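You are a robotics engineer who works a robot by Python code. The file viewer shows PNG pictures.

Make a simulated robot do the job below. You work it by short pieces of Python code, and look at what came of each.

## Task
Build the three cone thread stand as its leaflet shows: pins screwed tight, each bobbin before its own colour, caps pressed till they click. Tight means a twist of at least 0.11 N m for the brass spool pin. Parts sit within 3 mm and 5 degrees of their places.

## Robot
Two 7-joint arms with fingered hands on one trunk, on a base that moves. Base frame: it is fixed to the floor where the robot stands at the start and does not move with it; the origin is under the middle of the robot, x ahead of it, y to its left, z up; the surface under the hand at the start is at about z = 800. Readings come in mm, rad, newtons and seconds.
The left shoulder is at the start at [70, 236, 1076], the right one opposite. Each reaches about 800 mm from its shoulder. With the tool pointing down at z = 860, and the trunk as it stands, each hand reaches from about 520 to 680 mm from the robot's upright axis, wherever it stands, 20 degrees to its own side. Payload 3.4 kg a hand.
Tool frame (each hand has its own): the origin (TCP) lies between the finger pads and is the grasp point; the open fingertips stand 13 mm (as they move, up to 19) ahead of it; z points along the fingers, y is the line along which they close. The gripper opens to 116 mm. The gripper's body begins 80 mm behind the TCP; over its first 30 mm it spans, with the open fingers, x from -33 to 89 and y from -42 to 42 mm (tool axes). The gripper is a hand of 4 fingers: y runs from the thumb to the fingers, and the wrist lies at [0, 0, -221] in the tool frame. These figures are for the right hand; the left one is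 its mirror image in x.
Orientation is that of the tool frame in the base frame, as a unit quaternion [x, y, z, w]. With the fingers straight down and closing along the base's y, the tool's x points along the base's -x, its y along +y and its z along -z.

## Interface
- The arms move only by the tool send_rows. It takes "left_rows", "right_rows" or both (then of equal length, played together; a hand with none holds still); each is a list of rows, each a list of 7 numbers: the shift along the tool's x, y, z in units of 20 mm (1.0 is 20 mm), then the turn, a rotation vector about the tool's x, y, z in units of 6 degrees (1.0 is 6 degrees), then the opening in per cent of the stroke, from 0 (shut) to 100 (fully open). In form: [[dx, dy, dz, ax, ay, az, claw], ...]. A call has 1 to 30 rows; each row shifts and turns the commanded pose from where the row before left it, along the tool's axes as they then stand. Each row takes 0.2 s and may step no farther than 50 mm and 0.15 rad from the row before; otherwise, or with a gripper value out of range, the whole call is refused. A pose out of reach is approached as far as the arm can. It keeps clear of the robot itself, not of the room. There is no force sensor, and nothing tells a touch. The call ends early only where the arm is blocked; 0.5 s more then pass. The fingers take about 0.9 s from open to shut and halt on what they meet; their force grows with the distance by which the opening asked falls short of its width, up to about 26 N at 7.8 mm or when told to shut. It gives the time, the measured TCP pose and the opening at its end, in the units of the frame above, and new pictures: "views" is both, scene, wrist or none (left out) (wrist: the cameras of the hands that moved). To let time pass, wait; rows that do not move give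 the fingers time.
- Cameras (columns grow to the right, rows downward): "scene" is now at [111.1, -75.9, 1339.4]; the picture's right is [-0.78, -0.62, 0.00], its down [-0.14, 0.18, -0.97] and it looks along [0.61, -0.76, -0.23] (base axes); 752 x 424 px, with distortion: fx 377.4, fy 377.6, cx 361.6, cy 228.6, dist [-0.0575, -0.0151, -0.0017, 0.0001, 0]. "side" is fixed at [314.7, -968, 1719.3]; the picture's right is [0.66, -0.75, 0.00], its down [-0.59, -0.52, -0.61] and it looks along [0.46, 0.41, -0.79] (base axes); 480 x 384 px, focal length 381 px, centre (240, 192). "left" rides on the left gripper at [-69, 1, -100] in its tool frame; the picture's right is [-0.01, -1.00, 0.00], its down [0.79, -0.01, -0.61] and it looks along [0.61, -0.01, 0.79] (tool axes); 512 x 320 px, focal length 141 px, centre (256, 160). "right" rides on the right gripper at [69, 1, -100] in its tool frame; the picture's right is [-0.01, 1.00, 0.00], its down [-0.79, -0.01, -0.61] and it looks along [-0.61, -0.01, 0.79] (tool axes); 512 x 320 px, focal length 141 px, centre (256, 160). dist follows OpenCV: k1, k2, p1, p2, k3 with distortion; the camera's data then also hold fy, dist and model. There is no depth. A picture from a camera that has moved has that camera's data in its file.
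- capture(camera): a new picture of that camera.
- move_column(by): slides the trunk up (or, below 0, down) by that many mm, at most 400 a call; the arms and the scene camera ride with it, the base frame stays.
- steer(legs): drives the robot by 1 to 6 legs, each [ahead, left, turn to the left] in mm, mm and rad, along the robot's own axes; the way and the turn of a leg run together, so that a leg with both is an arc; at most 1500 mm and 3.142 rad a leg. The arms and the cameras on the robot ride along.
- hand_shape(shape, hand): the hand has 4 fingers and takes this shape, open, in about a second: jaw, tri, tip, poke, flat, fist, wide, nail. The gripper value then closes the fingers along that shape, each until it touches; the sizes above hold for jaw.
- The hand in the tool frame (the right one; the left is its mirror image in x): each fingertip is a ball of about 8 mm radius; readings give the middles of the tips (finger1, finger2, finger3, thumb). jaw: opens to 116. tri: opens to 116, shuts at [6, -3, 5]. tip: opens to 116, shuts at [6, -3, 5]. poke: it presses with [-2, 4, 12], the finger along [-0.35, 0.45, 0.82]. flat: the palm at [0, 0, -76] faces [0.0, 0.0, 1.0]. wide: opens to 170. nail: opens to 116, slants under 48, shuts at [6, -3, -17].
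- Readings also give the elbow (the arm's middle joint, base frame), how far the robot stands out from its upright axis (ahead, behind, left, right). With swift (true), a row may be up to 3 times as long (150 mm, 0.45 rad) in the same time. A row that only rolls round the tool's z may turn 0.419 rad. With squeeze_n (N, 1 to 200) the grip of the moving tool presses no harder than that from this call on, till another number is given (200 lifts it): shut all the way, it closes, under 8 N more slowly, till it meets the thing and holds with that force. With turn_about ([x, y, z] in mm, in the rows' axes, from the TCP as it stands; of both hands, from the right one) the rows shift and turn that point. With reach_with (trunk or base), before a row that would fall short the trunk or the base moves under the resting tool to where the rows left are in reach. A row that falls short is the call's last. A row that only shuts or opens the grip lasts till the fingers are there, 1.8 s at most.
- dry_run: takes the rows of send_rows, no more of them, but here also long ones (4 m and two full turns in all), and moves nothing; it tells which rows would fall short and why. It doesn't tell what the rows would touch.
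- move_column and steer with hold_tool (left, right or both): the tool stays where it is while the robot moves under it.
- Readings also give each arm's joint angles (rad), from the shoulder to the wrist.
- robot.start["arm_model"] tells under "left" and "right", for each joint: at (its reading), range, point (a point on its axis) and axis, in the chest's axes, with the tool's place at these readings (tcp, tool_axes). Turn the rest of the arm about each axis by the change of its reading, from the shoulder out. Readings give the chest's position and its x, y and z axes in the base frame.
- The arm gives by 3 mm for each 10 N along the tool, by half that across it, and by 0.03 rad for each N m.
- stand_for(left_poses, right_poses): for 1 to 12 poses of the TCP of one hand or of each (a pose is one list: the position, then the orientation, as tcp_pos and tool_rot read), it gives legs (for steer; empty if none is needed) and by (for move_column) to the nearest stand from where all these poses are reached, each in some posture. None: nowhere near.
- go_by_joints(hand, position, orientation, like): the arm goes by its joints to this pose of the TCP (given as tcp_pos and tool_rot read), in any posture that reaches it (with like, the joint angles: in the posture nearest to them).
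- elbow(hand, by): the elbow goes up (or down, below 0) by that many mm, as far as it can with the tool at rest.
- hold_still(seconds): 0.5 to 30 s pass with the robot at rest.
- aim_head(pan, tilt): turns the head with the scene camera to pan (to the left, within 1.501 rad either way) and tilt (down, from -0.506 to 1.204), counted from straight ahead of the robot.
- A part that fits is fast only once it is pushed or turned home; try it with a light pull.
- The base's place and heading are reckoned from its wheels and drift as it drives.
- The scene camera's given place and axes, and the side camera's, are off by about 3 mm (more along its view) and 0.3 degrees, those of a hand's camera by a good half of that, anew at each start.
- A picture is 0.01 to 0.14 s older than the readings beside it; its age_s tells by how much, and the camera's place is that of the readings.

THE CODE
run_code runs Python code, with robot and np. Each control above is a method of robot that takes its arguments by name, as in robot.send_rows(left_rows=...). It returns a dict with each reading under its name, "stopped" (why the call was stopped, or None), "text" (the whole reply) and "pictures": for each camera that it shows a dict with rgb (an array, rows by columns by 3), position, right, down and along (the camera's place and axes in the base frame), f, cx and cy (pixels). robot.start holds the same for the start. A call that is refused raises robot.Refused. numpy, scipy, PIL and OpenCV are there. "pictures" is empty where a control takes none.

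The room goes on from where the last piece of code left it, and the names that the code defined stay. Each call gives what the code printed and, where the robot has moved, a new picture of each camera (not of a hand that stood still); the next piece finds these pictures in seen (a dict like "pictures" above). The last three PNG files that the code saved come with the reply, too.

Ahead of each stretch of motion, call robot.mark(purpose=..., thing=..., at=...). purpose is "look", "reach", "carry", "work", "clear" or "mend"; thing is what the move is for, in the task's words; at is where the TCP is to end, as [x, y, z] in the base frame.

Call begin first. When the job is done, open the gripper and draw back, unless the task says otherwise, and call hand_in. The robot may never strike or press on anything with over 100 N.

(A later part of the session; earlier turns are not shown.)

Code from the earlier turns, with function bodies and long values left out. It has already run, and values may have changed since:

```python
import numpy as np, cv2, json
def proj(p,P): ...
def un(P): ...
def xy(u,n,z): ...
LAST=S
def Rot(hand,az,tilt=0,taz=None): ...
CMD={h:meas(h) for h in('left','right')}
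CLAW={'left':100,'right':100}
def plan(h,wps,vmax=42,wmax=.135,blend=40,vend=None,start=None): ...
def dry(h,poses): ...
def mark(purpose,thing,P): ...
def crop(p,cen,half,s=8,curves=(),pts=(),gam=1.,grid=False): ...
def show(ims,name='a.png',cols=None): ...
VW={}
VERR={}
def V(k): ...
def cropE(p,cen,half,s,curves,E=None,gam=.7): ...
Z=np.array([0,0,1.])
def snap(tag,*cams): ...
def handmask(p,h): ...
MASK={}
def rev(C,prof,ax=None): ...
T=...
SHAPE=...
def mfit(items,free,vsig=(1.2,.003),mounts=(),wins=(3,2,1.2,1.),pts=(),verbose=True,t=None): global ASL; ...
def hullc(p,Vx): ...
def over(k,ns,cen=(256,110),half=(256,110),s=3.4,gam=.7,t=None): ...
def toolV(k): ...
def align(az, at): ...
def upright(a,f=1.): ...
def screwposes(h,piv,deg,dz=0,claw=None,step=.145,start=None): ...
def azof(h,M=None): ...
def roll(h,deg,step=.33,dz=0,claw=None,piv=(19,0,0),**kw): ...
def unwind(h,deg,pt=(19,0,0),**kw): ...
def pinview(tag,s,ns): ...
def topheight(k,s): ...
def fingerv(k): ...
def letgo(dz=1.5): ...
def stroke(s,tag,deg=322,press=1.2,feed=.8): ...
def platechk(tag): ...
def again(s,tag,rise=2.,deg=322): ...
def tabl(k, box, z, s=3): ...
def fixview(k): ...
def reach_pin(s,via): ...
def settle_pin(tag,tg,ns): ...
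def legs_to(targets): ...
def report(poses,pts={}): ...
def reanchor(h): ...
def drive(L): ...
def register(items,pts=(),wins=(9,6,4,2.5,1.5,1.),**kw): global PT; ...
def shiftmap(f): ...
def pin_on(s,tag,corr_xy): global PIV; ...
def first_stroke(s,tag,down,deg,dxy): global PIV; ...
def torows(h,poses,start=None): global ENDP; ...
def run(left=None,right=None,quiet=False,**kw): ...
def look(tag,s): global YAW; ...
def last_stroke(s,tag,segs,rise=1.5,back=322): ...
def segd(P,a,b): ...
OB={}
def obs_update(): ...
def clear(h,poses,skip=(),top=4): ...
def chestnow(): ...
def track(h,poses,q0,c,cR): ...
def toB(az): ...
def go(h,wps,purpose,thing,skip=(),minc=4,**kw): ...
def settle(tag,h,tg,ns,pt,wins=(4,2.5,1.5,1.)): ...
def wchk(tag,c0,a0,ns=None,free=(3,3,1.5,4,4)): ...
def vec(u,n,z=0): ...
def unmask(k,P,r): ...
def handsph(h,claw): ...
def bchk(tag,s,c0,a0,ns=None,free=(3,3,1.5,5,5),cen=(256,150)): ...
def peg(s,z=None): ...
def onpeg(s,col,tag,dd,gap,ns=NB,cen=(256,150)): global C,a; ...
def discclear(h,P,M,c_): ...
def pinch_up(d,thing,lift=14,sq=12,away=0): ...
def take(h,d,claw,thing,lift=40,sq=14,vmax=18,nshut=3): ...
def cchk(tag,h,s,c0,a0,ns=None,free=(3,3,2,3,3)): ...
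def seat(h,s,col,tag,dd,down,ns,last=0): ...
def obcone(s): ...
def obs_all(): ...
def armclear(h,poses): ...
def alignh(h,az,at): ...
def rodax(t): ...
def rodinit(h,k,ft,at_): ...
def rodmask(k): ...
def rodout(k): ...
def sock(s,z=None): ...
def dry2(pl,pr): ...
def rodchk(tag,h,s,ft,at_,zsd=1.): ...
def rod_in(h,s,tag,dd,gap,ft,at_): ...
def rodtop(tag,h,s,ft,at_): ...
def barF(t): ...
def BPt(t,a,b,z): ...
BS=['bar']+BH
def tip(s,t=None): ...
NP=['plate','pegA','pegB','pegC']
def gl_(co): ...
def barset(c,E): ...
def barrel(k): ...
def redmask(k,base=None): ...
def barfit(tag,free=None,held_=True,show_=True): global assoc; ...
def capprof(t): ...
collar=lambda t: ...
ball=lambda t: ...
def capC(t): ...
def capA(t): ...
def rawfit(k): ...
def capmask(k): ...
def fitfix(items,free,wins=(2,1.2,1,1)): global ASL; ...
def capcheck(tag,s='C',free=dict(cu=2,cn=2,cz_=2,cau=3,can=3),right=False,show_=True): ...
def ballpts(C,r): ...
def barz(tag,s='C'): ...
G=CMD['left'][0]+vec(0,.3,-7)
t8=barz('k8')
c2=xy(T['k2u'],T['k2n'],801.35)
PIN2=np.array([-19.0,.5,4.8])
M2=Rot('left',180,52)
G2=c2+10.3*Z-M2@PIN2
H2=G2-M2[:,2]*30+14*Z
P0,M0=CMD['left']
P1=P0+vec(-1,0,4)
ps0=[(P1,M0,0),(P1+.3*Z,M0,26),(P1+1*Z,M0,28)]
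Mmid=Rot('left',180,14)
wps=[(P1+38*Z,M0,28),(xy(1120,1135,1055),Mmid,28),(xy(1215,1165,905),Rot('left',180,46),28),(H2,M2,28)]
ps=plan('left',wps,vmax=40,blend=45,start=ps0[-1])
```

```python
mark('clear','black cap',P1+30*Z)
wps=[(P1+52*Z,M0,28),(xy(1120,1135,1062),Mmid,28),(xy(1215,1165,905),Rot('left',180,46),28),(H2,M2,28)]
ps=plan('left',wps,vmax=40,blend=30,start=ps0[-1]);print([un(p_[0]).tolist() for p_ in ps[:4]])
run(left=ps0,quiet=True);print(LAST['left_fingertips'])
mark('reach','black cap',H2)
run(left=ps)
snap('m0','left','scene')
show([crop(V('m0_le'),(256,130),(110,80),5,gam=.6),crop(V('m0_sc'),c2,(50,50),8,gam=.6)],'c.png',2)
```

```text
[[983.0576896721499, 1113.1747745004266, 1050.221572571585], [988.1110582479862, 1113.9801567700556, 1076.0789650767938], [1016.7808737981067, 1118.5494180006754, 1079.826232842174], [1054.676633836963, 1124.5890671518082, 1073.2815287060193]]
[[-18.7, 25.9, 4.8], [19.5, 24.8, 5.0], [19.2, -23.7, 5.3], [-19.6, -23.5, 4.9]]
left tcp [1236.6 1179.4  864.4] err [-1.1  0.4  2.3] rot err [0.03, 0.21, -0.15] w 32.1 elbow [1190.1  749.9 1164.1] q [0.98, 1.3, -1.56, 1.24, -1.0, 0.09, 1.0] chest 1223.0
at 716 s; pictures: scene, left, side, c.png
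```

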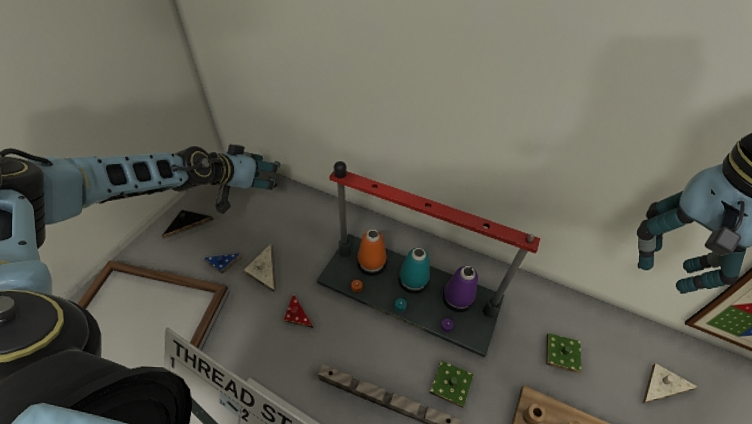

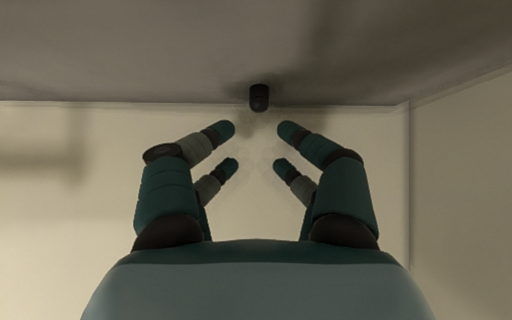

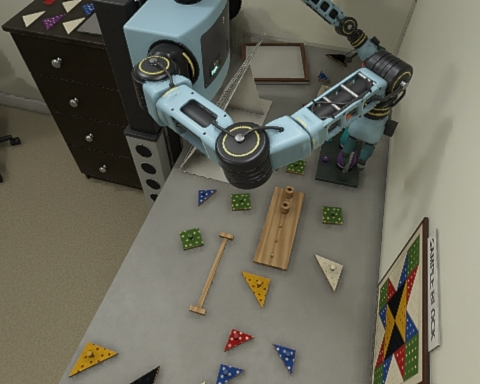

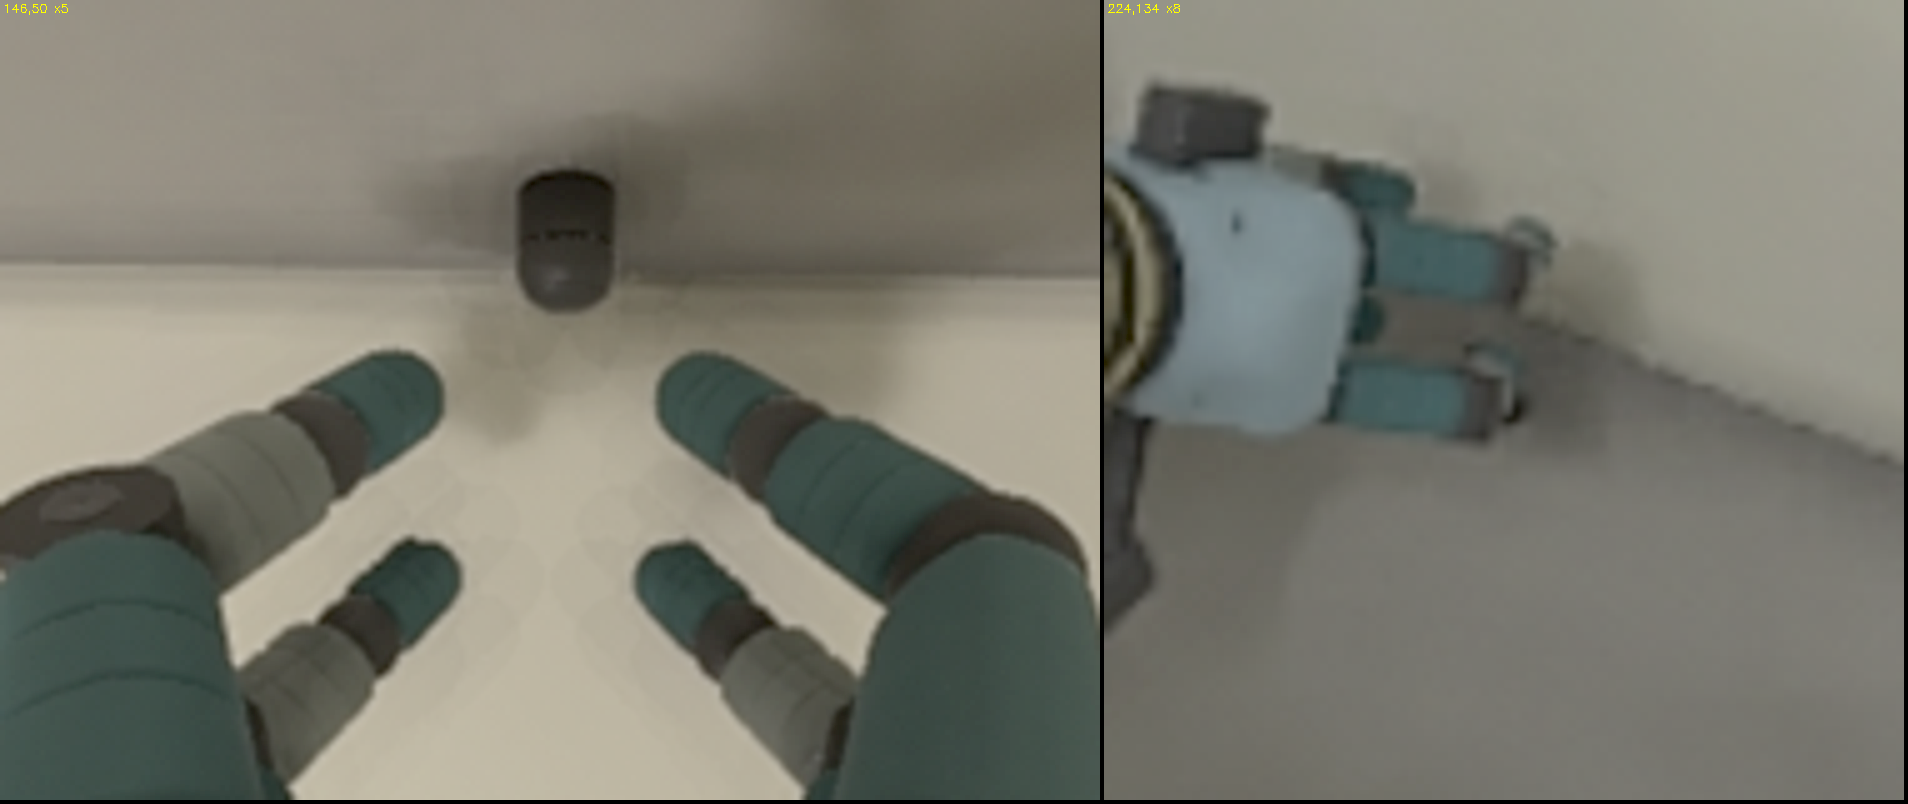

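```python
k='m0_le';r_=robot.capture(camera='left');print(un(toolV(k)[0]))
SHAPE['cp']=(lambda t:rev(capC(t),[(t['br'],0)]+[(t['br']*np.cos(w),t['bz']+t['br']*np.sin(w)) for w in np.radians(np.arange(0,89,8))],capA(t)),1)
T.update(cu=T['k2u'],cn=T['k2n'],cz_=801.35,cau=0.,can=0.)
MASK[k]=capmask(k)*0
fitfix({k:['cp']},dict(cu=3,cn=3,cz_=2,bz=1.),wins=(3,2,1.2,1,1));e1=un(capC(T))
print(T['bz'],T['br'])
wl=[np.array([xy(u_,n_,801.35) for u_ in (1100,1237,1397)]) for n_ in (1231,)]
p=V(k)
show([cropE(p,(258,100),(40,26),14,[hullc(p,SHAPE['cp'][0](T))]+wl,np.vstack([e for kk,n,e in ASL]),.55)],'c.png',1)
# other views
for kk in ('k1_le','k0_le','k2_le','k3_le','k2_sc'):
    T.update(cu=T['k2u'],cn=T['k2n'],cz_=801.35);mk=MASK.get(kk);MASK[kk]=capmask(kk);v=VERR.get(kk)
    if kk.endswith('le'): VERR[kk]=np.zeros(6)
    print(kk,end=' ');fitfix({kk:['cp']},dict(cu=3,cn=3),wins=(3,2,1.2,1,1))
    if v is not None: VERR[kk]=v
```

```text
[1236.6 1179.4  864.4]
med 0.055 n 81 cu=1238.40±0.08 cn=1195.08±1.06 cz_=802.40±0.61 bz=13.21±0.31
  verr _m0_le [-0. -0. -0.] [0.0, 0.0, -0.0]
13.207232716864286 9.587313193331232
k1_le med 0.063 n 48 cu=1238.70±0.20 cn=1194.15±0.34
  verr _k1_le [-0.  0. -0.] [-0.0, 0.0, -0.0]
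k0_le med 0.052 n 51 cu=1239.15±0.19 cn=1194.10±0.33
  verr _k0_le [-0.  0. -0.] [-0.0, 0.0, -0.0]
k2_le med 0.143 n 30 cu=1237.41±0.49 cn=1194.20±0.39
  verr _k2_le [-0.  0.  0.] [-0.0, -0.0, -0.0]
k3_le med 0.072 n 34 cu=1237.67±0.40 cn=1195.95±0.34
  verr _k3_le [-0. -0. -0.] [0.0, 0.0, 0.0]
k2_sc med 0.142 n 35 cu=1236.96±0.45 cn=1194.77±0.45
  verr _k2_sc [ 0. -0. -0.] [0.0, -0.0, 0.0]
at 716 s; pictures: c.png
```

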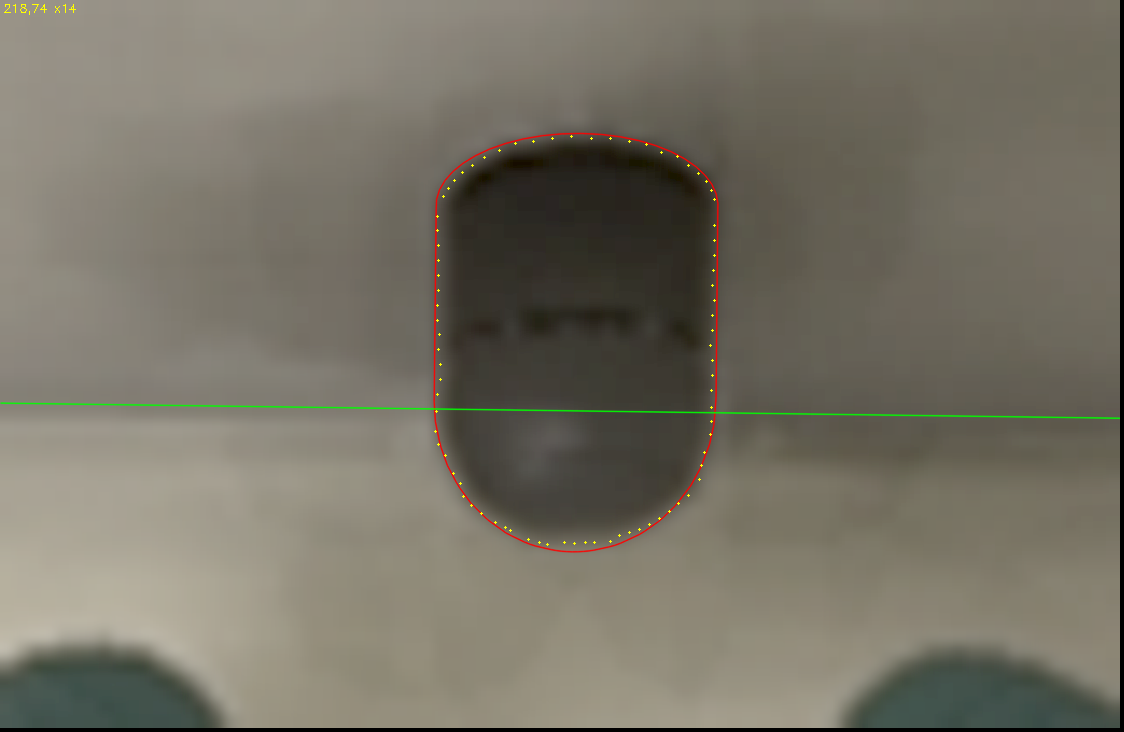

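```python
P,M=toolV('m0_le');PIN2=np.array([-18.5,.9,4.6])
tg=xy(1238.4,1194.6,802.4+10.0);d=tg-(P+M@PIN2);print(un(d))
G=CMD['left'][0]+d;M2=CMD['left'][1]
mark('reach','black cap',G)
ps=plan('left',[(CMD['left'][0]+d*[1,1,.62],None,28),(G,None,26)],vmax=16,blend=8)
run(left=ps+[(G,M2,0)]*3,squeeze_n=16);print(LAST['left_fingertips'])
snap('m1','left')
G1=G+vec(0,-14,42)
mark('carry','black cap',G1);run(left=plan('left',[(G+12*Z,None,0),(G1,None,0)],vmax=14,blend=8),squeeze_n=24);print(LAST['left_fingertips'])
snap('m2','left','scene')
show([crop(V(k),(256,130),(40,32),10,gam=.5) for k in ('m1_le','m2_le')],'c.png',2)
```

```text
[  2.8  22.9 -34.5]
left tcp [1238.3 1201.7  826.8] err [-2.2 -0.1 -0.7] rot err [-0.03, 0.11, -0.18] w 11.2 elbow [1169.   774.1 1124.4] q [0.75, 1.1, -1.24, 0.98, -0.85, 0.18, 0.71] chest 1223.0
[[-18.4, 15.7, 3.8], [19.0, 6.2, 3.4], [18.5, -6.3, 3.5], [-18.8, -14.3, 3.8]]
left tcp [1240.5 1188.1  868.4] err [ 0.   0.2 -1.2] rot err [0.07, 0.07, -0.19] w 10.5 elbow [1189.6  755.9 1165.3] q [1.0, 1.28, -1.55, 1.2, -1.01, 0.12, 1.01] chest 1223.0
[[-19.2, 14.5, 4.4], [18.9, 5.9, 4.1], [19.1, -5.0, 4.0], [-19.3, -13.5, 2.1]]
at 721 s; pictures: scene, left, side, c.png
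```

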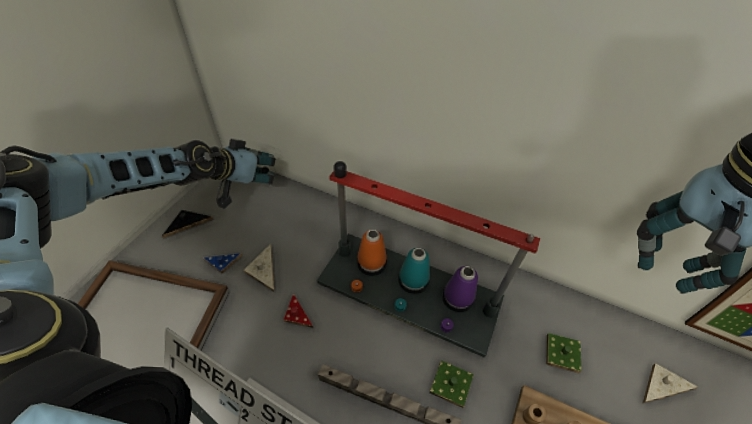

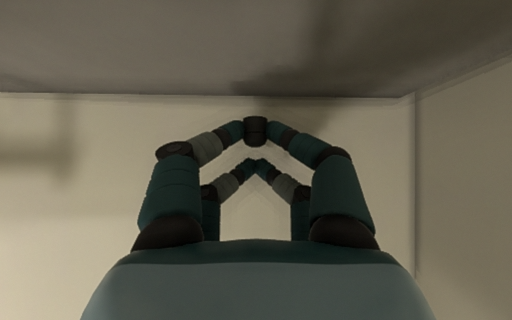

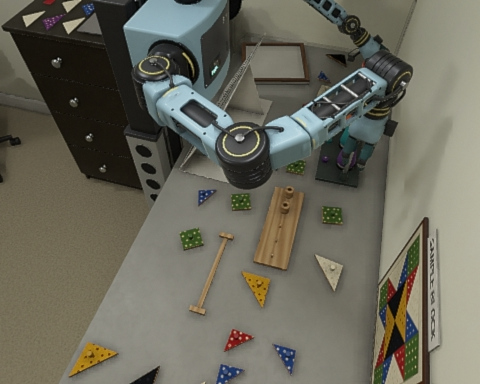

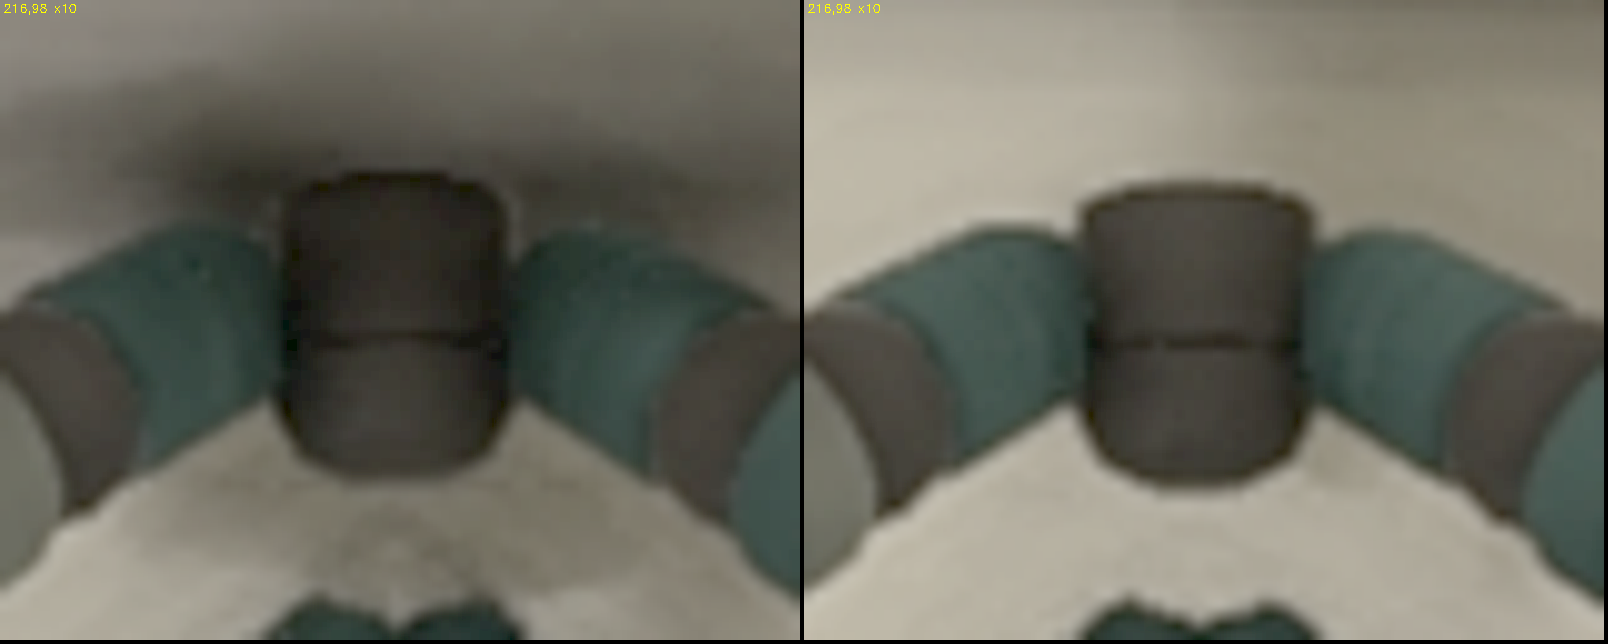

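```python
for k in ('m1_le','m2_le'):
    P,M=toolV(k);c0=un(P+M@np.array([-18.4,.9,3.])-10*Z);T.update(cu=c0[0],cn=c0[1],cz_=c0[2],cau=0.,can=0.)
    m=np.zeros((320,512),np.uint8);m[121:139,:]=1;MASK[k]=m
    fitfix({k:['cp']},dict(cu=2,cn=1.5,cz_=3,cau=4,can=4),wins=(3,2,1.2,1,1))
    print(c0,un(capC(T)),'tool',M.T@(capC(T)-P),M.T@capA(T))
CAPT=M.T@(capC(T)-P);CAPAX=M.T@capA(T)
show([over('m2_le',['cp'],(256,130),(24,22),16,gam=.5)],'c.png',1)
tA=BPt(t8,-T['Bs'],0,0);print(un(tA))
for az in (180,172,165):
    Mq=Rot('left',az,52);Gq=tA+(10+12)*Z-Mq@CAPT
    ps=plan('left',[(xy(1180,1150,1050),M2,0),(xy(980,1115,1115),M2,0),(Gq+25*Z,Mq,0),(Gq,Mq,0)],vmax=42,blend=70)
    print(az,un(Gq),len(ps));clear('left',ps);armclear('left',ps);print(dry('left',ps)[:200])
print(un(CMD['right'][0]))
```

```text
med 0.2 n 34 cu=1236.28±0.29 cn=1193.09±1.10 cz_=800.64±0.23 cau=0.64±1.42 can=-0.04±2.25
  verr _m1_le [ 0. -0. -0.] [0.0, -0.0, 0.0]
[1237.3 1192.8  800.5] [1236.3 1193.1  800.6] tool [-26.    1.9   9.3] [ 0.8 -0.  -0.6]
med 0.161 n 48 cu=1238.80±0.25 cn=1180.24±0.94 cz_=842.33±0.18 cau=0.22±1.23 can=1.90±1.84
  verr _m2_le [ 0. -0. -0.] [0.0, -0.0, 0.0]
[1239.5 1179.1  842. ] [1238.8 1180.2  842.3] tool [-25.4   1.6   9.8] [ 0.8 -0.  -0.6]
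[ 685.5 1101.4 1020.4]
180 [ 687.1 1109.2 1068.5] 20
 clear [('rodA', (11.1, 19, [-19.0, 8.0, 5.0])), ('bar', (14.6, 19, [-19.0, -8.0, 5.0])), ('wall', (24.6, 0, [19.0, 8.0, 5.0])), ('rodC', (51.4, 9, [-19.0, 8.0, 5.0]))]
 arm [('leaf', (67, 19, 4)), ('strut', (97, 19, 2)), ('endwall', (107, 0, 15))] max ik err 0.01 end q [1.26, 0.28, -1.36, 1.95, -2.74, 1.75, 3.0] elbow [ 985.8  924.3 1145.1]
every row is in reach
left fingertips at the last pose, as now bent (base frame): [[1072.0, -717.0, 1053.0], [1090.0, -734.0, 1083.0], [1100.0, -730.0, 1083.0], [1097.0, -704.0, 1053.0]]
172 [ 686.  1109.4 1068.5] 20
 clear [('rodA', (11.1, 19, [-19.0, 8.0, 5.0])), ('bar', (14.6, 19, [-19.0, -8.0, 5.0])), ('wall', (24.6, 0, [19.0, 8.0, 5.0])), ('rodC', (51.3, 9, [-19.0, 8.0, 5.0]))]
 arm [('leaf', (81, 19, 3)), ('strut', (107, 19, 2)), ('endwall', (107, 0, 15))] max ik err 0.01 end q [1.38, 0.38, -1.46, 2.01, -2.62, 1.57, 3.0] elbow [1013.4  925.2 1174.8]
every row is in reach
left fingertips at the last pose, as now bent (base frame): [[1071.0, -715.0, 1053.0], [1087.0, -735.0, 1083.0], [1097.0, -732.0, 1083.0], [1098.0, -706.0, 1053.0]]
165 [ 685.1 1109.4 1068.5] 20
 clear [('rodA', (11.2, 19, [-19.0, 8.0, 5.0])), ('bar', (14.7, 19, [-19.0, -8.0, 5.0])), ('wall', (24.6, 0, [19.0, 8.0, 5.0])), ('rodC', (51.2, 9, [-19.0, 8.0, 5.0]))]
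 arm [('leaf', (92, 19, 3)), ('endwall', (107, 0, 15)), ('strut', (115, 19, 1))] max ik err 0.01 end q [1.48, 0.46, -1.55, 2.05, -2.54, 1.41, 2.98] elbow [1034.3  921.9 1199. ]
every row is in reach
left fingertips at the last pose, as now bent (base frame): [[1071.0, -713.0, 1053.0], [1085.0, -735.0, 1083.0], [1095.0, -733.0, 1083.0], [1098.0, -708.0, 1053.0]]
[ 530. 1100. 1075.]
at 721 s; pictures: scene, side, c.png
```

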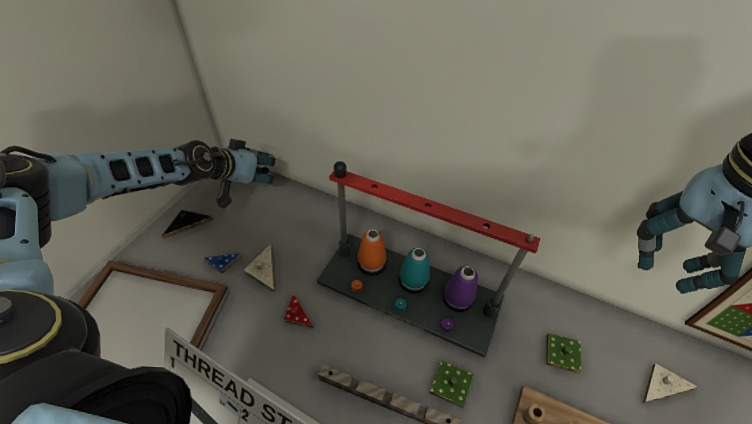

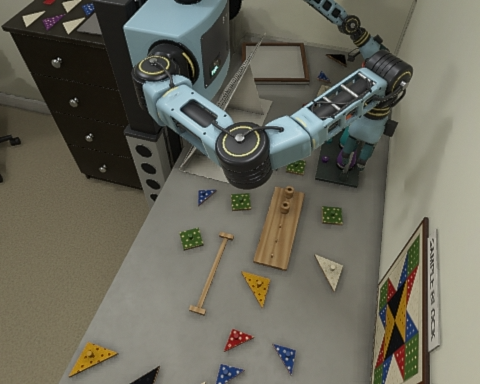

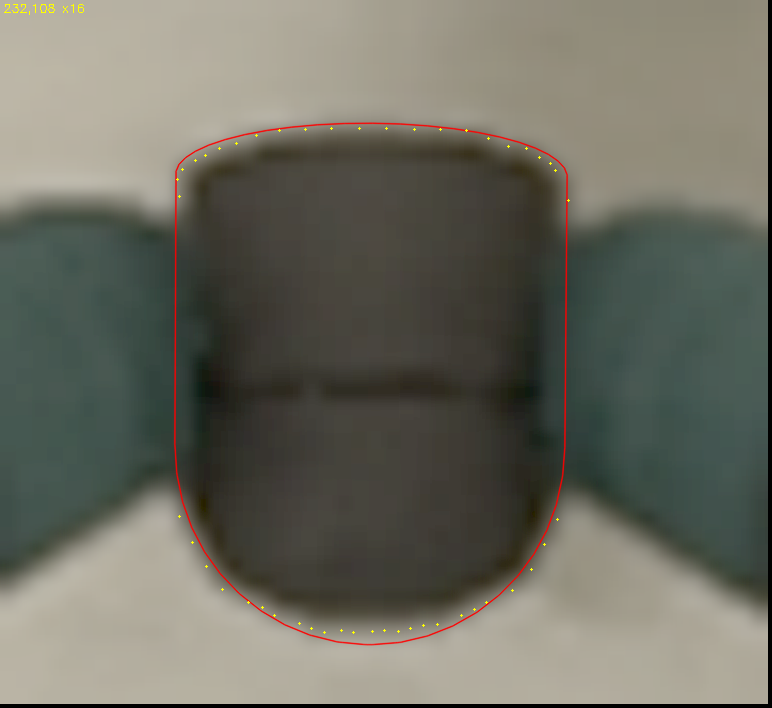

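```python
print([ (round(j['range'][0],2),round(j['range'][1],2)) for j in robot.start['arm_model']['left']['joints']] if 'joints' in robot.start['arm_model']['left'] else robot.start['arm_model']['left'])
for az in (160,152,145):
    Mq=Rot('left',az,52);Gq=tA+(10+10)*Z-Mq@CAPT
    ps=plan('left',[(xy(1190,1155,1040),M2,0),(xy(1000,1120,1120),M2,0),(Gq+40*Z,Mq,0),(Gq,Mq,0)],vmax=42,blend=70)
    print(az,un(Gq),len(ps));clear('left',ps);armclear('left',ps);print(dry('left',ps)[:22])
    Sl=handsph('left',0);Sr=handsph('right',CLAW['right']);Pr,Mr=CMD['right'];Wl=Gq+Sl[:,:3]@Mq.T;Wr=Pr+Sr[:,:3]@Mr.T
    print(' hands',(np.linalg.norm(Wl[:,None]-Wr[None],axis=2)-Sl[:,3][:,None]-Sr[:,3][None]).min())
    for nm,cp_ in (('scene',V('m2_sc')['position']),('right',Pr+Mr@np.array([69,1,-100.]))):
        print('  ',nm,un(cp_),[round(float((segd(Wl,cp_,tA+h_*Z)-Sl[:,3]).min()),1) for h_ in (0,10,20,42)])
```

```text
{'at': [2.02092, -0.22201, -1.30114, 0.70651, -1.39068, 2.00102, -0.54245], 'range': [[-1.15192, 2.96706], [-0.40143, 2.56563], [-2.56563, 2.56563], [0.03491, 2.51327], [-2.86234, 2.86234], [-2.00713, 2.00713], [-3.00197, 3.00197]], 'point': [[67.6, 171.5, -0.1], [67.6, 238.4, -0.3], [139.6, 220.4, 34.8], [298.8, 151.4, 120.7], [367.2, 92.4, 166.3], [463.8, -68.0, 253.3], [464.0, -68.1, 198.3]], 'axis': [[0.0, -1.0, 0.0021], [-0.437, 0.0019, 0.8995], [-0.8774, 0.2193, -0.4268], [0.3685, -0.2617, -0.892], [-0.4678, 0.777, -0.4212], [0.8564, 0.5164, 0.0014], [-0.0036, 0.0032, 1.0]], 'slides': [False, False, False, False, False, False, False], 'tcp': [464.6, -68.7, 31.8], 'tool_axes': [[-1.0, -0.0001, -0.0036], [-0.0001, 1.0, -0.0032], [0.0036, -0.0032, -1.0]]}
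160 [ 684.4 1109.3 1066.5] 20
 clear [('rodA', (9.3, 19, [-19.0, 8.0, 5.0])), ('bar', (12.7, 19, [-19.0, 8.0, 5.0])), ('wall', (24.5, 0, [19.0, 8.0, 5.0])), ('rodC', (57.5, 9, [-19.0, 8.0, 5.0]))]
 arm [('leaf', (92, 19, 3)), ('endwall', (107, 0, 15)), ('strut', (115, 19, 1))] max ik err 0.01 end q [1.48, 0.51, -1.55, 2.07, -2.53, 1.31, 2.91] elbow [1047.4  916.8 1199.1]
every row is in reach

 hands 44.94270990883729
   scene [ 743.5  713.2 1425.5] [-15.9, -16.7, -17.2, -16.4]
   right [ 548.8 1033.6 1174.9] [6.0, 0.6, -6.0, -0.2]
152 [ 683.3 1109.1 1066.5] 20
 clear [('rodA', (9.3, 19, [-19.0, 8.0, 5.0])), ('bar', (12.8, 19, [-19.0, 8.0, 5.0])), ('wall', (24.5, 0, [19.0, 8.0, 5.0])), ('rodC', (57.5, 9, [-19.0, 8.0, 5.0]))]
 arm [('leaf', (91, 19, 3)), ('endwall', (107, 0, 15)), ('strut', (116, 19, 1))] max ik err 0.01 end q [1.47, 0.59, -1.53, 2.09, -2.48, 1.16, 2.76] elbow [1066.2  907.8 1197.1]
every row is in reach

 hands 51.18573800062033
   scene [ 743.5  713.2 1425.5] [-12.6, -15.1, -9.8, -13.5]
   right [ 548.8 1033.6 1174.9] [7.1, 0.7, -6.2, 0.3]
145 [ 682.3 1108.7 1066.5] 20
 clear [('rodA', (9.4, 19, [-19.0, 8.0, 5.0])), ('bar', (12.9, 19, [-19.0, 8.0, 5.0])), ('wall', (24.5, 0, [19.0, 8.0, 5.0])), ('rodC', (57.5, 9, [-19.0, 8.0, 5.0]))]
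 arm [('leaf', (90, 19, 3)), ('endwall', (107, 0, 15)), ('strut', (116, 19, 1))] max ik err 0.01 end q [1.46, 0.64, -1.52, 2.08, -2.41, 1.04, 2.61] elbow [1080.   900.2 1196.1]
every row is in reach

 hands 56.51004237914549
   scene [ 743.5  713.2 1425.5] [-10.0, -9.1, -4.8, -10.4]
   right [ 548.8 1033.6 1174.9] [7.2, 0.7, -6.0, 0.2]
at 721 s; pictures: scene, side
```

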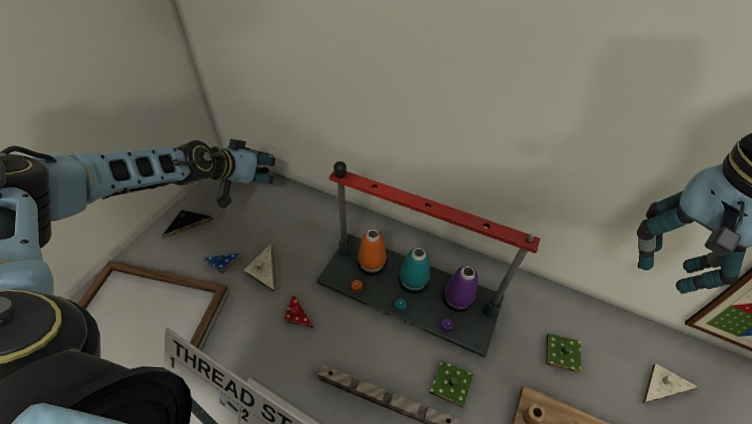

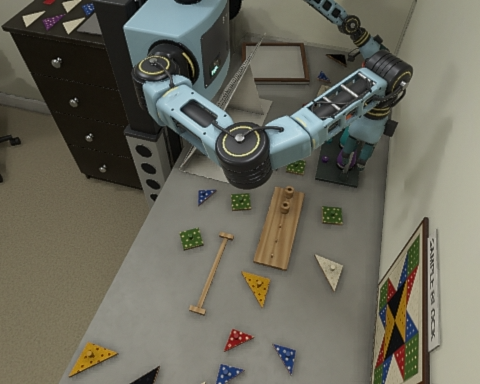

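```python
Mq=Rot('left',150,52);Gq=tA+(10+11)*Z-Mq@CAPT
r=go('left',[(xy(1185,1155,1045),Rot('left',176,52),0),(xy(1000,1120,1122),Rot('left',166,52),0),(Gq+vec(25,0,42),Mq,0),(Gq,Mq,0)],'carry','black cap',vmax=42,blend=70)
print(LAST['left_fingertips'])
snap('m3','left','scene','right')
show([crop(V('m3_le'),(256,105),(90,60),5,gam=.6),crop(V('m3_ri'),tA+15*Z,(40,40),7.5,gam=.6),crop(V('m3_sc'),tA+15*Z,(50,40),7,gam=.6)],'c.png',2)
```

```text
20 rows
 clear [('rodA', (10.3, 19, [-19.0, 8.0, 5.0])), ('bar', (13.8, 19, [-19.0, 8.0, 5.0])), ('wall', (24.3, 0, [19.0, -8.0, 5.0])), ('rodC', (60.5, 9, [-19.0, 8.0, 5.0]))]
 arm [('leaf', (91, 19, 3)), ('endwall', (106, 0, 15)), ('strut', (116, 19, 1))] max ik err 0.01 end q [1.47, 0.6, -1.53, 2.09, -2.46, 1.13, 2.72] elbow [1070.5  905.7 1197.4]
every row is in reach
left tcp [ 682.8 1108.3 1067.8] err [-0.2 -0.9  0.4] rot err [-0.06, -0.09, -0.22] w 10.1 elbow [1069.1  903.7 1237. ] q [1.63, 0.61, -1.69, 2.1, -2.43, 1.05, 2.83] chest 1225.8
[[-18.7, 13.9, 3.4], [18.9, 5.9, 4.1], [19.1, -5.0, 4.0], [-18.0, -13.3, 3.6]]
at 726 s; pictures: scene, left, side, c.png
```

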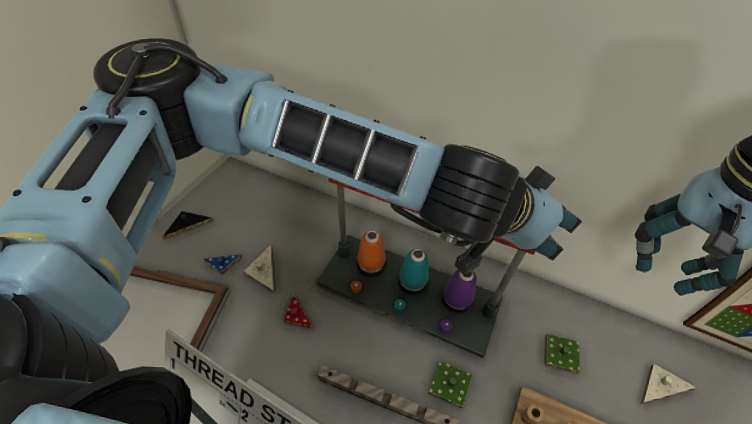

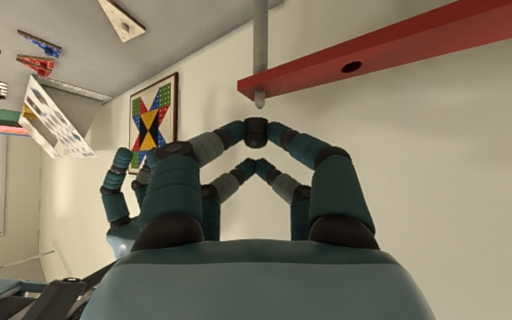

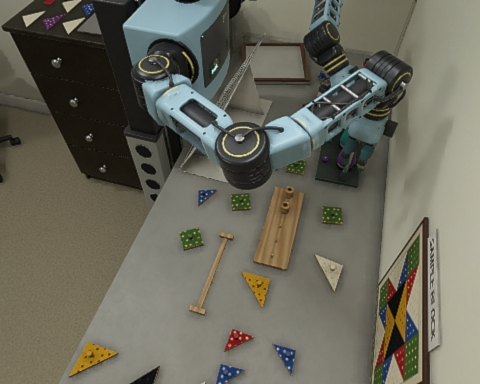

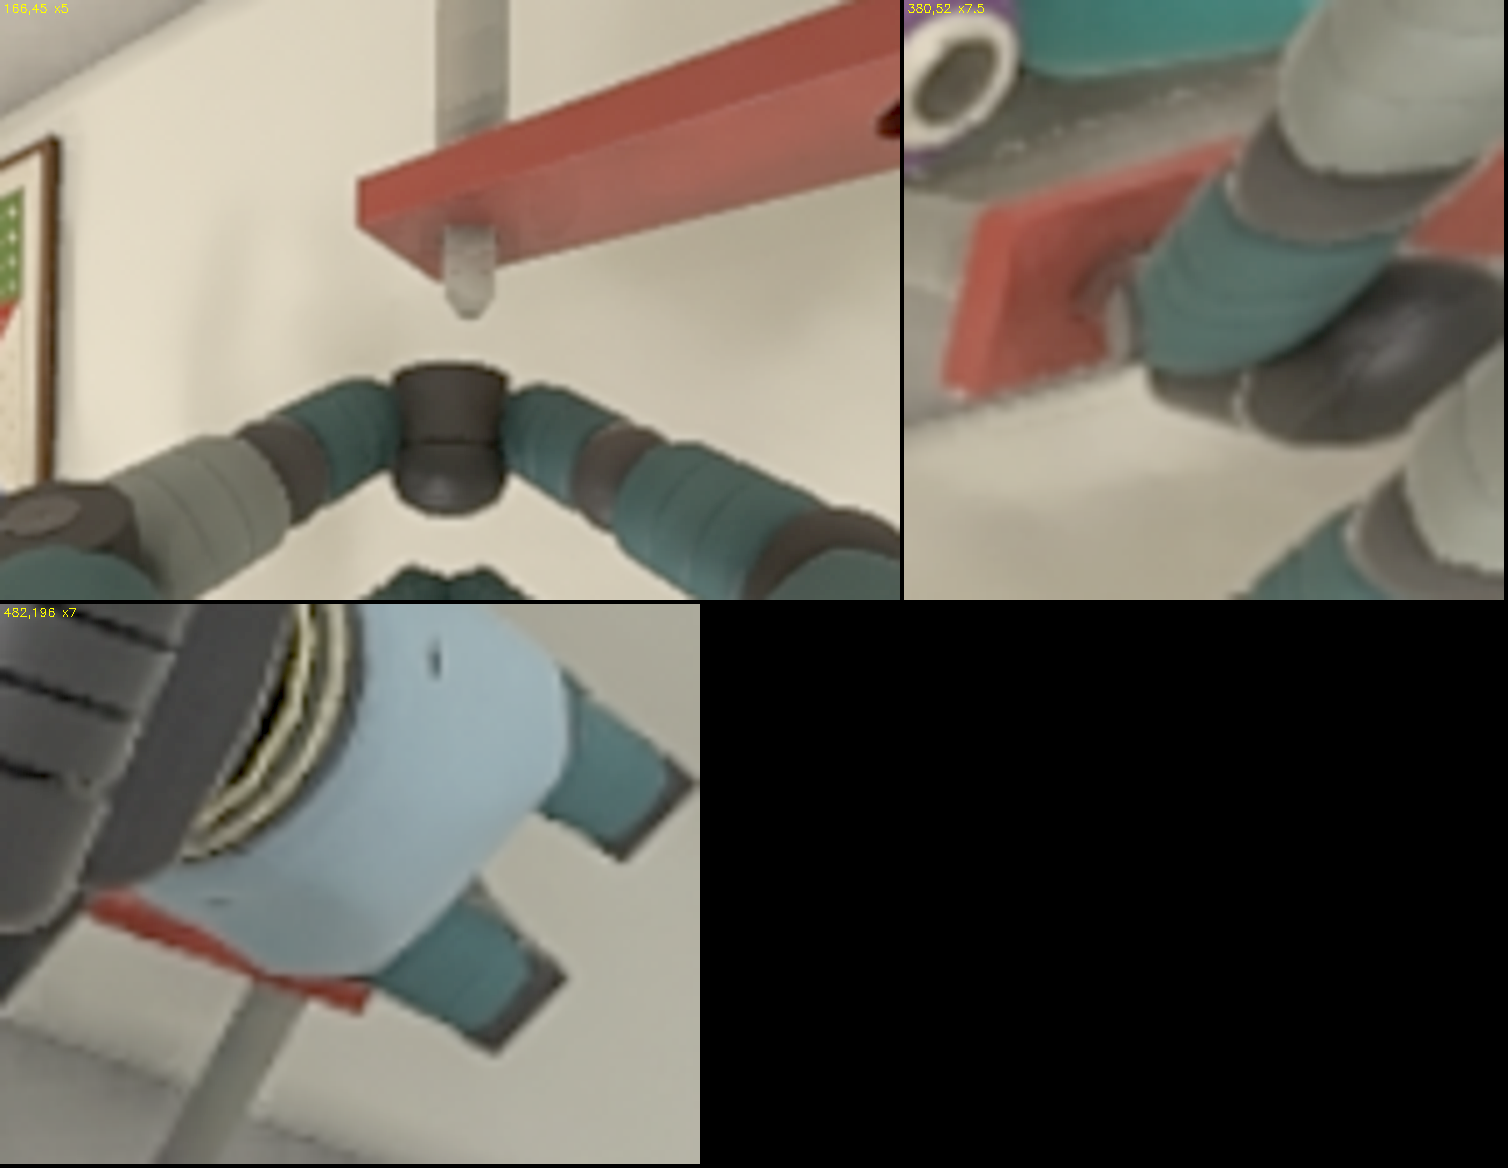

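```python
T.update({k:t8[k] for k in ('Bu','Bn','Byaw')})
SHAPE['cp']=(lambda t:rev(capC(t),[(9.6,0)]+[(9.6*np.cos(w),13.2+t['dh']*np.sin(w)) for w in np.radians(np.arange(0,89,8))],capA(t)),1);T['dh']=8.8
SHAPE['tenA']=(lambda t:rev(BPt(t,-t['Bs'],0,0),[(4.1,0),(4.1,7.5),(1.8,10.2)]),None)
def check2(tag,show_=True,free=dict(cu=2,cn=2,cz_=2,cau=2,can=2),barfree=None):
    kl,kr=tag+'_le',tag+'_ri'
    P,M=toolV(kl);VERR[kl]=np.zeros(6);VERR[kr]=np.zeros(6);P,M=toolV(kl);c0=un(P+M@CAPT)
    Sl=handsph('left',0);Wl=P+Sl[:,:3]@M.T
    ml=handmask(VW[kl][0],'left');cv2.circle(ml,(256,130),19,1,-1);MASK[kl]=ml
    mr=handmask(VW[kr][0],'right');p=V(kr)
    for w,r_ in list(zip(Wl,Sl[:,3]))+[(P+M@CAPT+11*Z,13)]:
        if (w-p['position'])@p['along']>20:
            cv2.fillConvexPoly(mr,cv2.convexHull(proj(p,ballpts(w,r_+3)).astype(np.int32)),1)
    MASK[kr]=mr
    t=T if barfree is None else dict(T)
    mfit({kl:BS+['QA'],kr:BS+NP},barfree or dict(Bu=.5,Bn=.5,Byaw=.1),vsig=(2,.003),wins=(5,3,2,1.2,1,1),t=t);A1=list(ASL)
    P,M=toolV(kl);c1=un(P+M@CAPT);T.update(cu=c1[0],cn=c1[1],cz_=c1[2]);a=un(M@CAPAX+xy(0,0,0))-un(xy(0,0,0));T.update(cau=a[0]*57.3,can=a[1]*57.3)
    m=np.zeros((320,512),np.uint8);m[121:139,:]=1;MASK[kl]=m
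    rgb=np.asarray(VW[kr][0]['rgb'],float);mr=capmask(kr)
    for w,r_ in zip(Wl+VERR[kl][:3],Sl[:,3]):
        if np.linalg.norm(w-V(kr)['position'])<np.linalg.norm(capC(T)+11*Z-V(kr)['position']) and (w-p['position'])@p['along']>20:
            cv2.fillConvexPoly(mr,cv2.convexHull(proj(V(kr),ballpts(w,r_)).astype(np.int32)),1)
    MASK[kr]=mr
    fitfix({kl:['cp'],kr:['cp']},free,wins=(3,2,1.2,1,1));A2=list(ASL)
    hole=BPt(t,-t['Bs'],0,0);print('raw',c0,'by left',c1,'cap',un(capC(T)),'hole',un(hole),'hole-cap',un(hole)-un(capC(T)))
    globals()['ASL']=A1+A2
    if show_: show([over(kl,['cp','tenA','bar'],(256,112),(36,38),11,gam=.55,t=dict(t,**{k:T[k] for k in('cu','cn','cz_','cau','can')})),over(kr,['cp','tenA','bar'],capC(T)+3*Z,(44,38),11,gam=.55,t=dict(t,**{k:T[k] for k in('cu','cn','cz_','cau','can')}))],'c.png',2)
    return hole-capC(T)
dd=check2('m3')
```

```text
med 0.102 n 499 Bu=834.35±0.18 Bn=1097.70±0.31 Byaw=-1.41±0.09
  verr m3_le [-1.6 -0.6 -0.2] [0.04, -0.09, -0.18]
  verr m3_ri [-1.1 -1.   0.1] [0.16, -0.1, -0.06]
med 0.248 n 83 cu=683.33±0.29 cn=1101.48±0.23 cz_=1042.77±0.10 cau=1.49±1.39 can=-0.27±1.14
  verr _m3_le [-0.  0.  0.] [-0.0, 0.0, -0.0]
  verr _m3_ri [ 0. -0. -0.] [0.0, 0.0, 0.0]
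raw [ 685.3 1100.5 1041.8] by left [ 683.4 1099.8 1041.5] cap [ 683.3 1101.5 1042.8] hole [ 686.7 1101.3 1020.3] hole-cap [  3.4  -0.1 -22.5]
at 726 s; pictures: c.png
```

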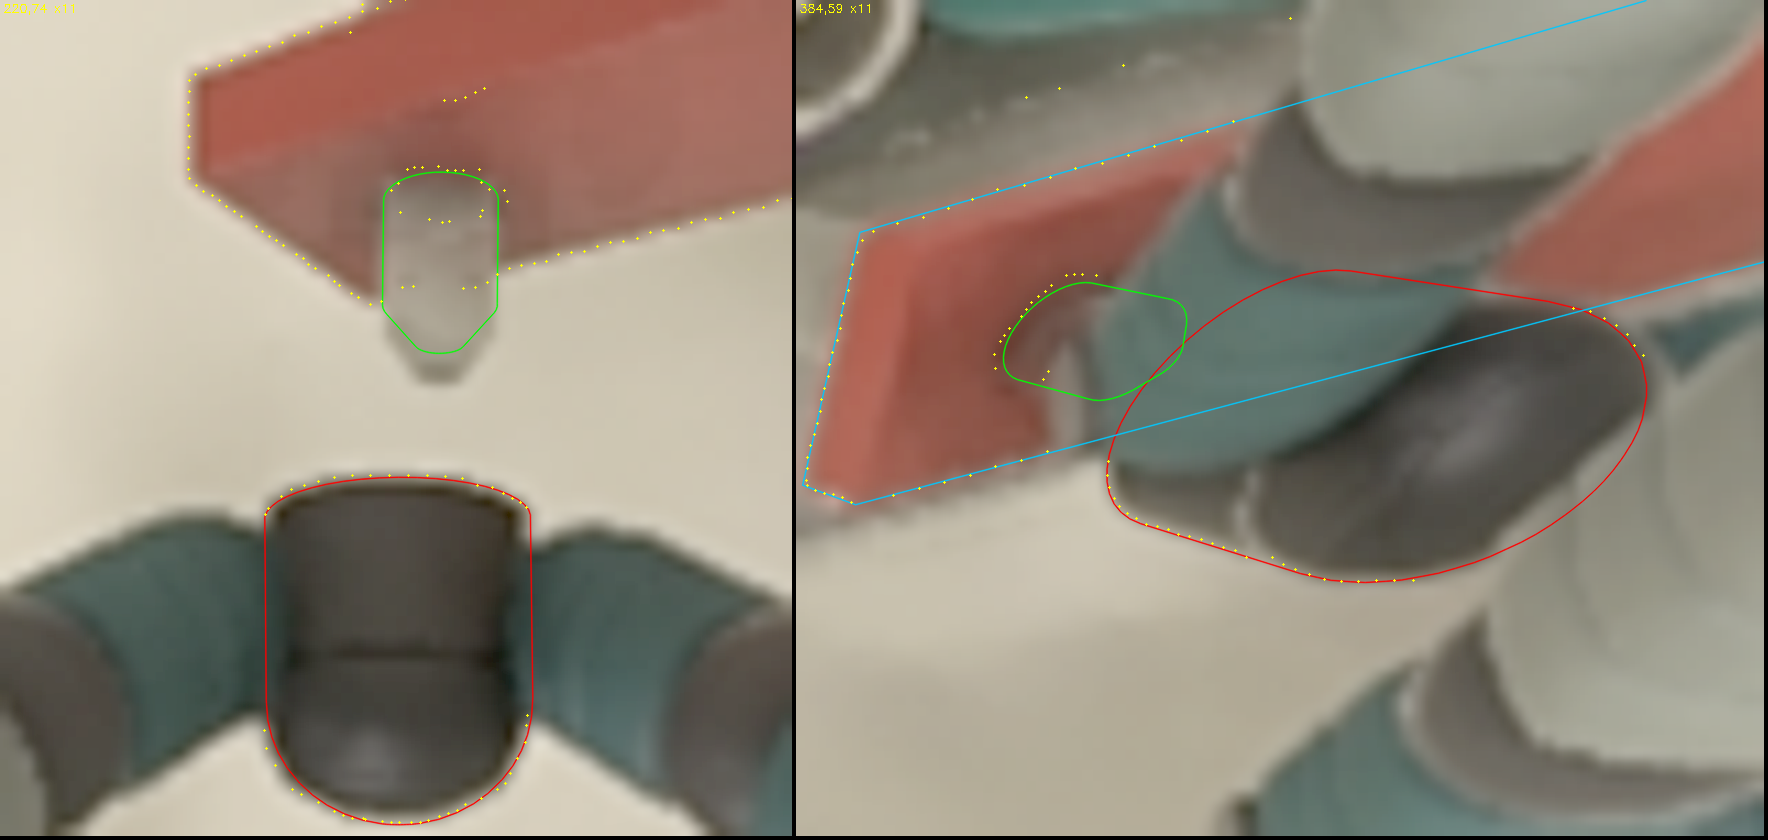

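```python
P,M=toolV('m3_le');CAPT=M.T@(capC(T)-P);CAPAX=M.T@capA(T)
C0=CMD['left'][0];G=C0+vec(3.6,-.3,-8.5)
mark('carry','black cap',G)
ps=plan('left',[(C0+vec(3.6,-.3,-4),None,0),(G,None,0)],vmax=4.5,blend=2);run(left=ps+[ps[-1]],squeeze_n=26)
snap('m4','left','right');dd=check2('m4')
```

```text
left tcp [ 687.5 1109.  1061.7] err [0.8 0.2 2.8] rot err [0.04, -0.08, -0.12] w 10.1 elbow [1072.1  902.1 1221. ] q [1.55, 0.63, -1.64, 2.11, -2.47, 1.06, 2.79] chest 1227.2
med 0.103 n 518 Bu=834.40±0.22 Bn=1097.46±0.34 Byaw=-1.45±0.09
  verr m4_le [-0.8 -0.7 -1.4] [0.13, 0.07, -0.21]
  verr m4_ri [-0.8 -1.2  0.2] [0.11, -0.09, -0.07]
med 0.242 n 76 cu=689.44±0.32 cn=1102.10±0.24 cz_=1034.89±0.11 cau=2.22±1.44 can=-0.62±1.17
  verr _m4_le [0. 0. 0.] [-0.0, -0.0, 0.0]
  verr _m4_ri [-0. -0. -0.] [0.0, 0.0, 0.0]
raw [ 689.9 1103.  1037. ] by left [ 688.7 1102.  1035.3] cap [ 689.4 1102.1 1034.9] hole [ 686.8 1101.2 1020.3] hole-cap [ -2.7  -0.9 -14.6]
at 727 s; pictures: scene, left, side, c.png
```

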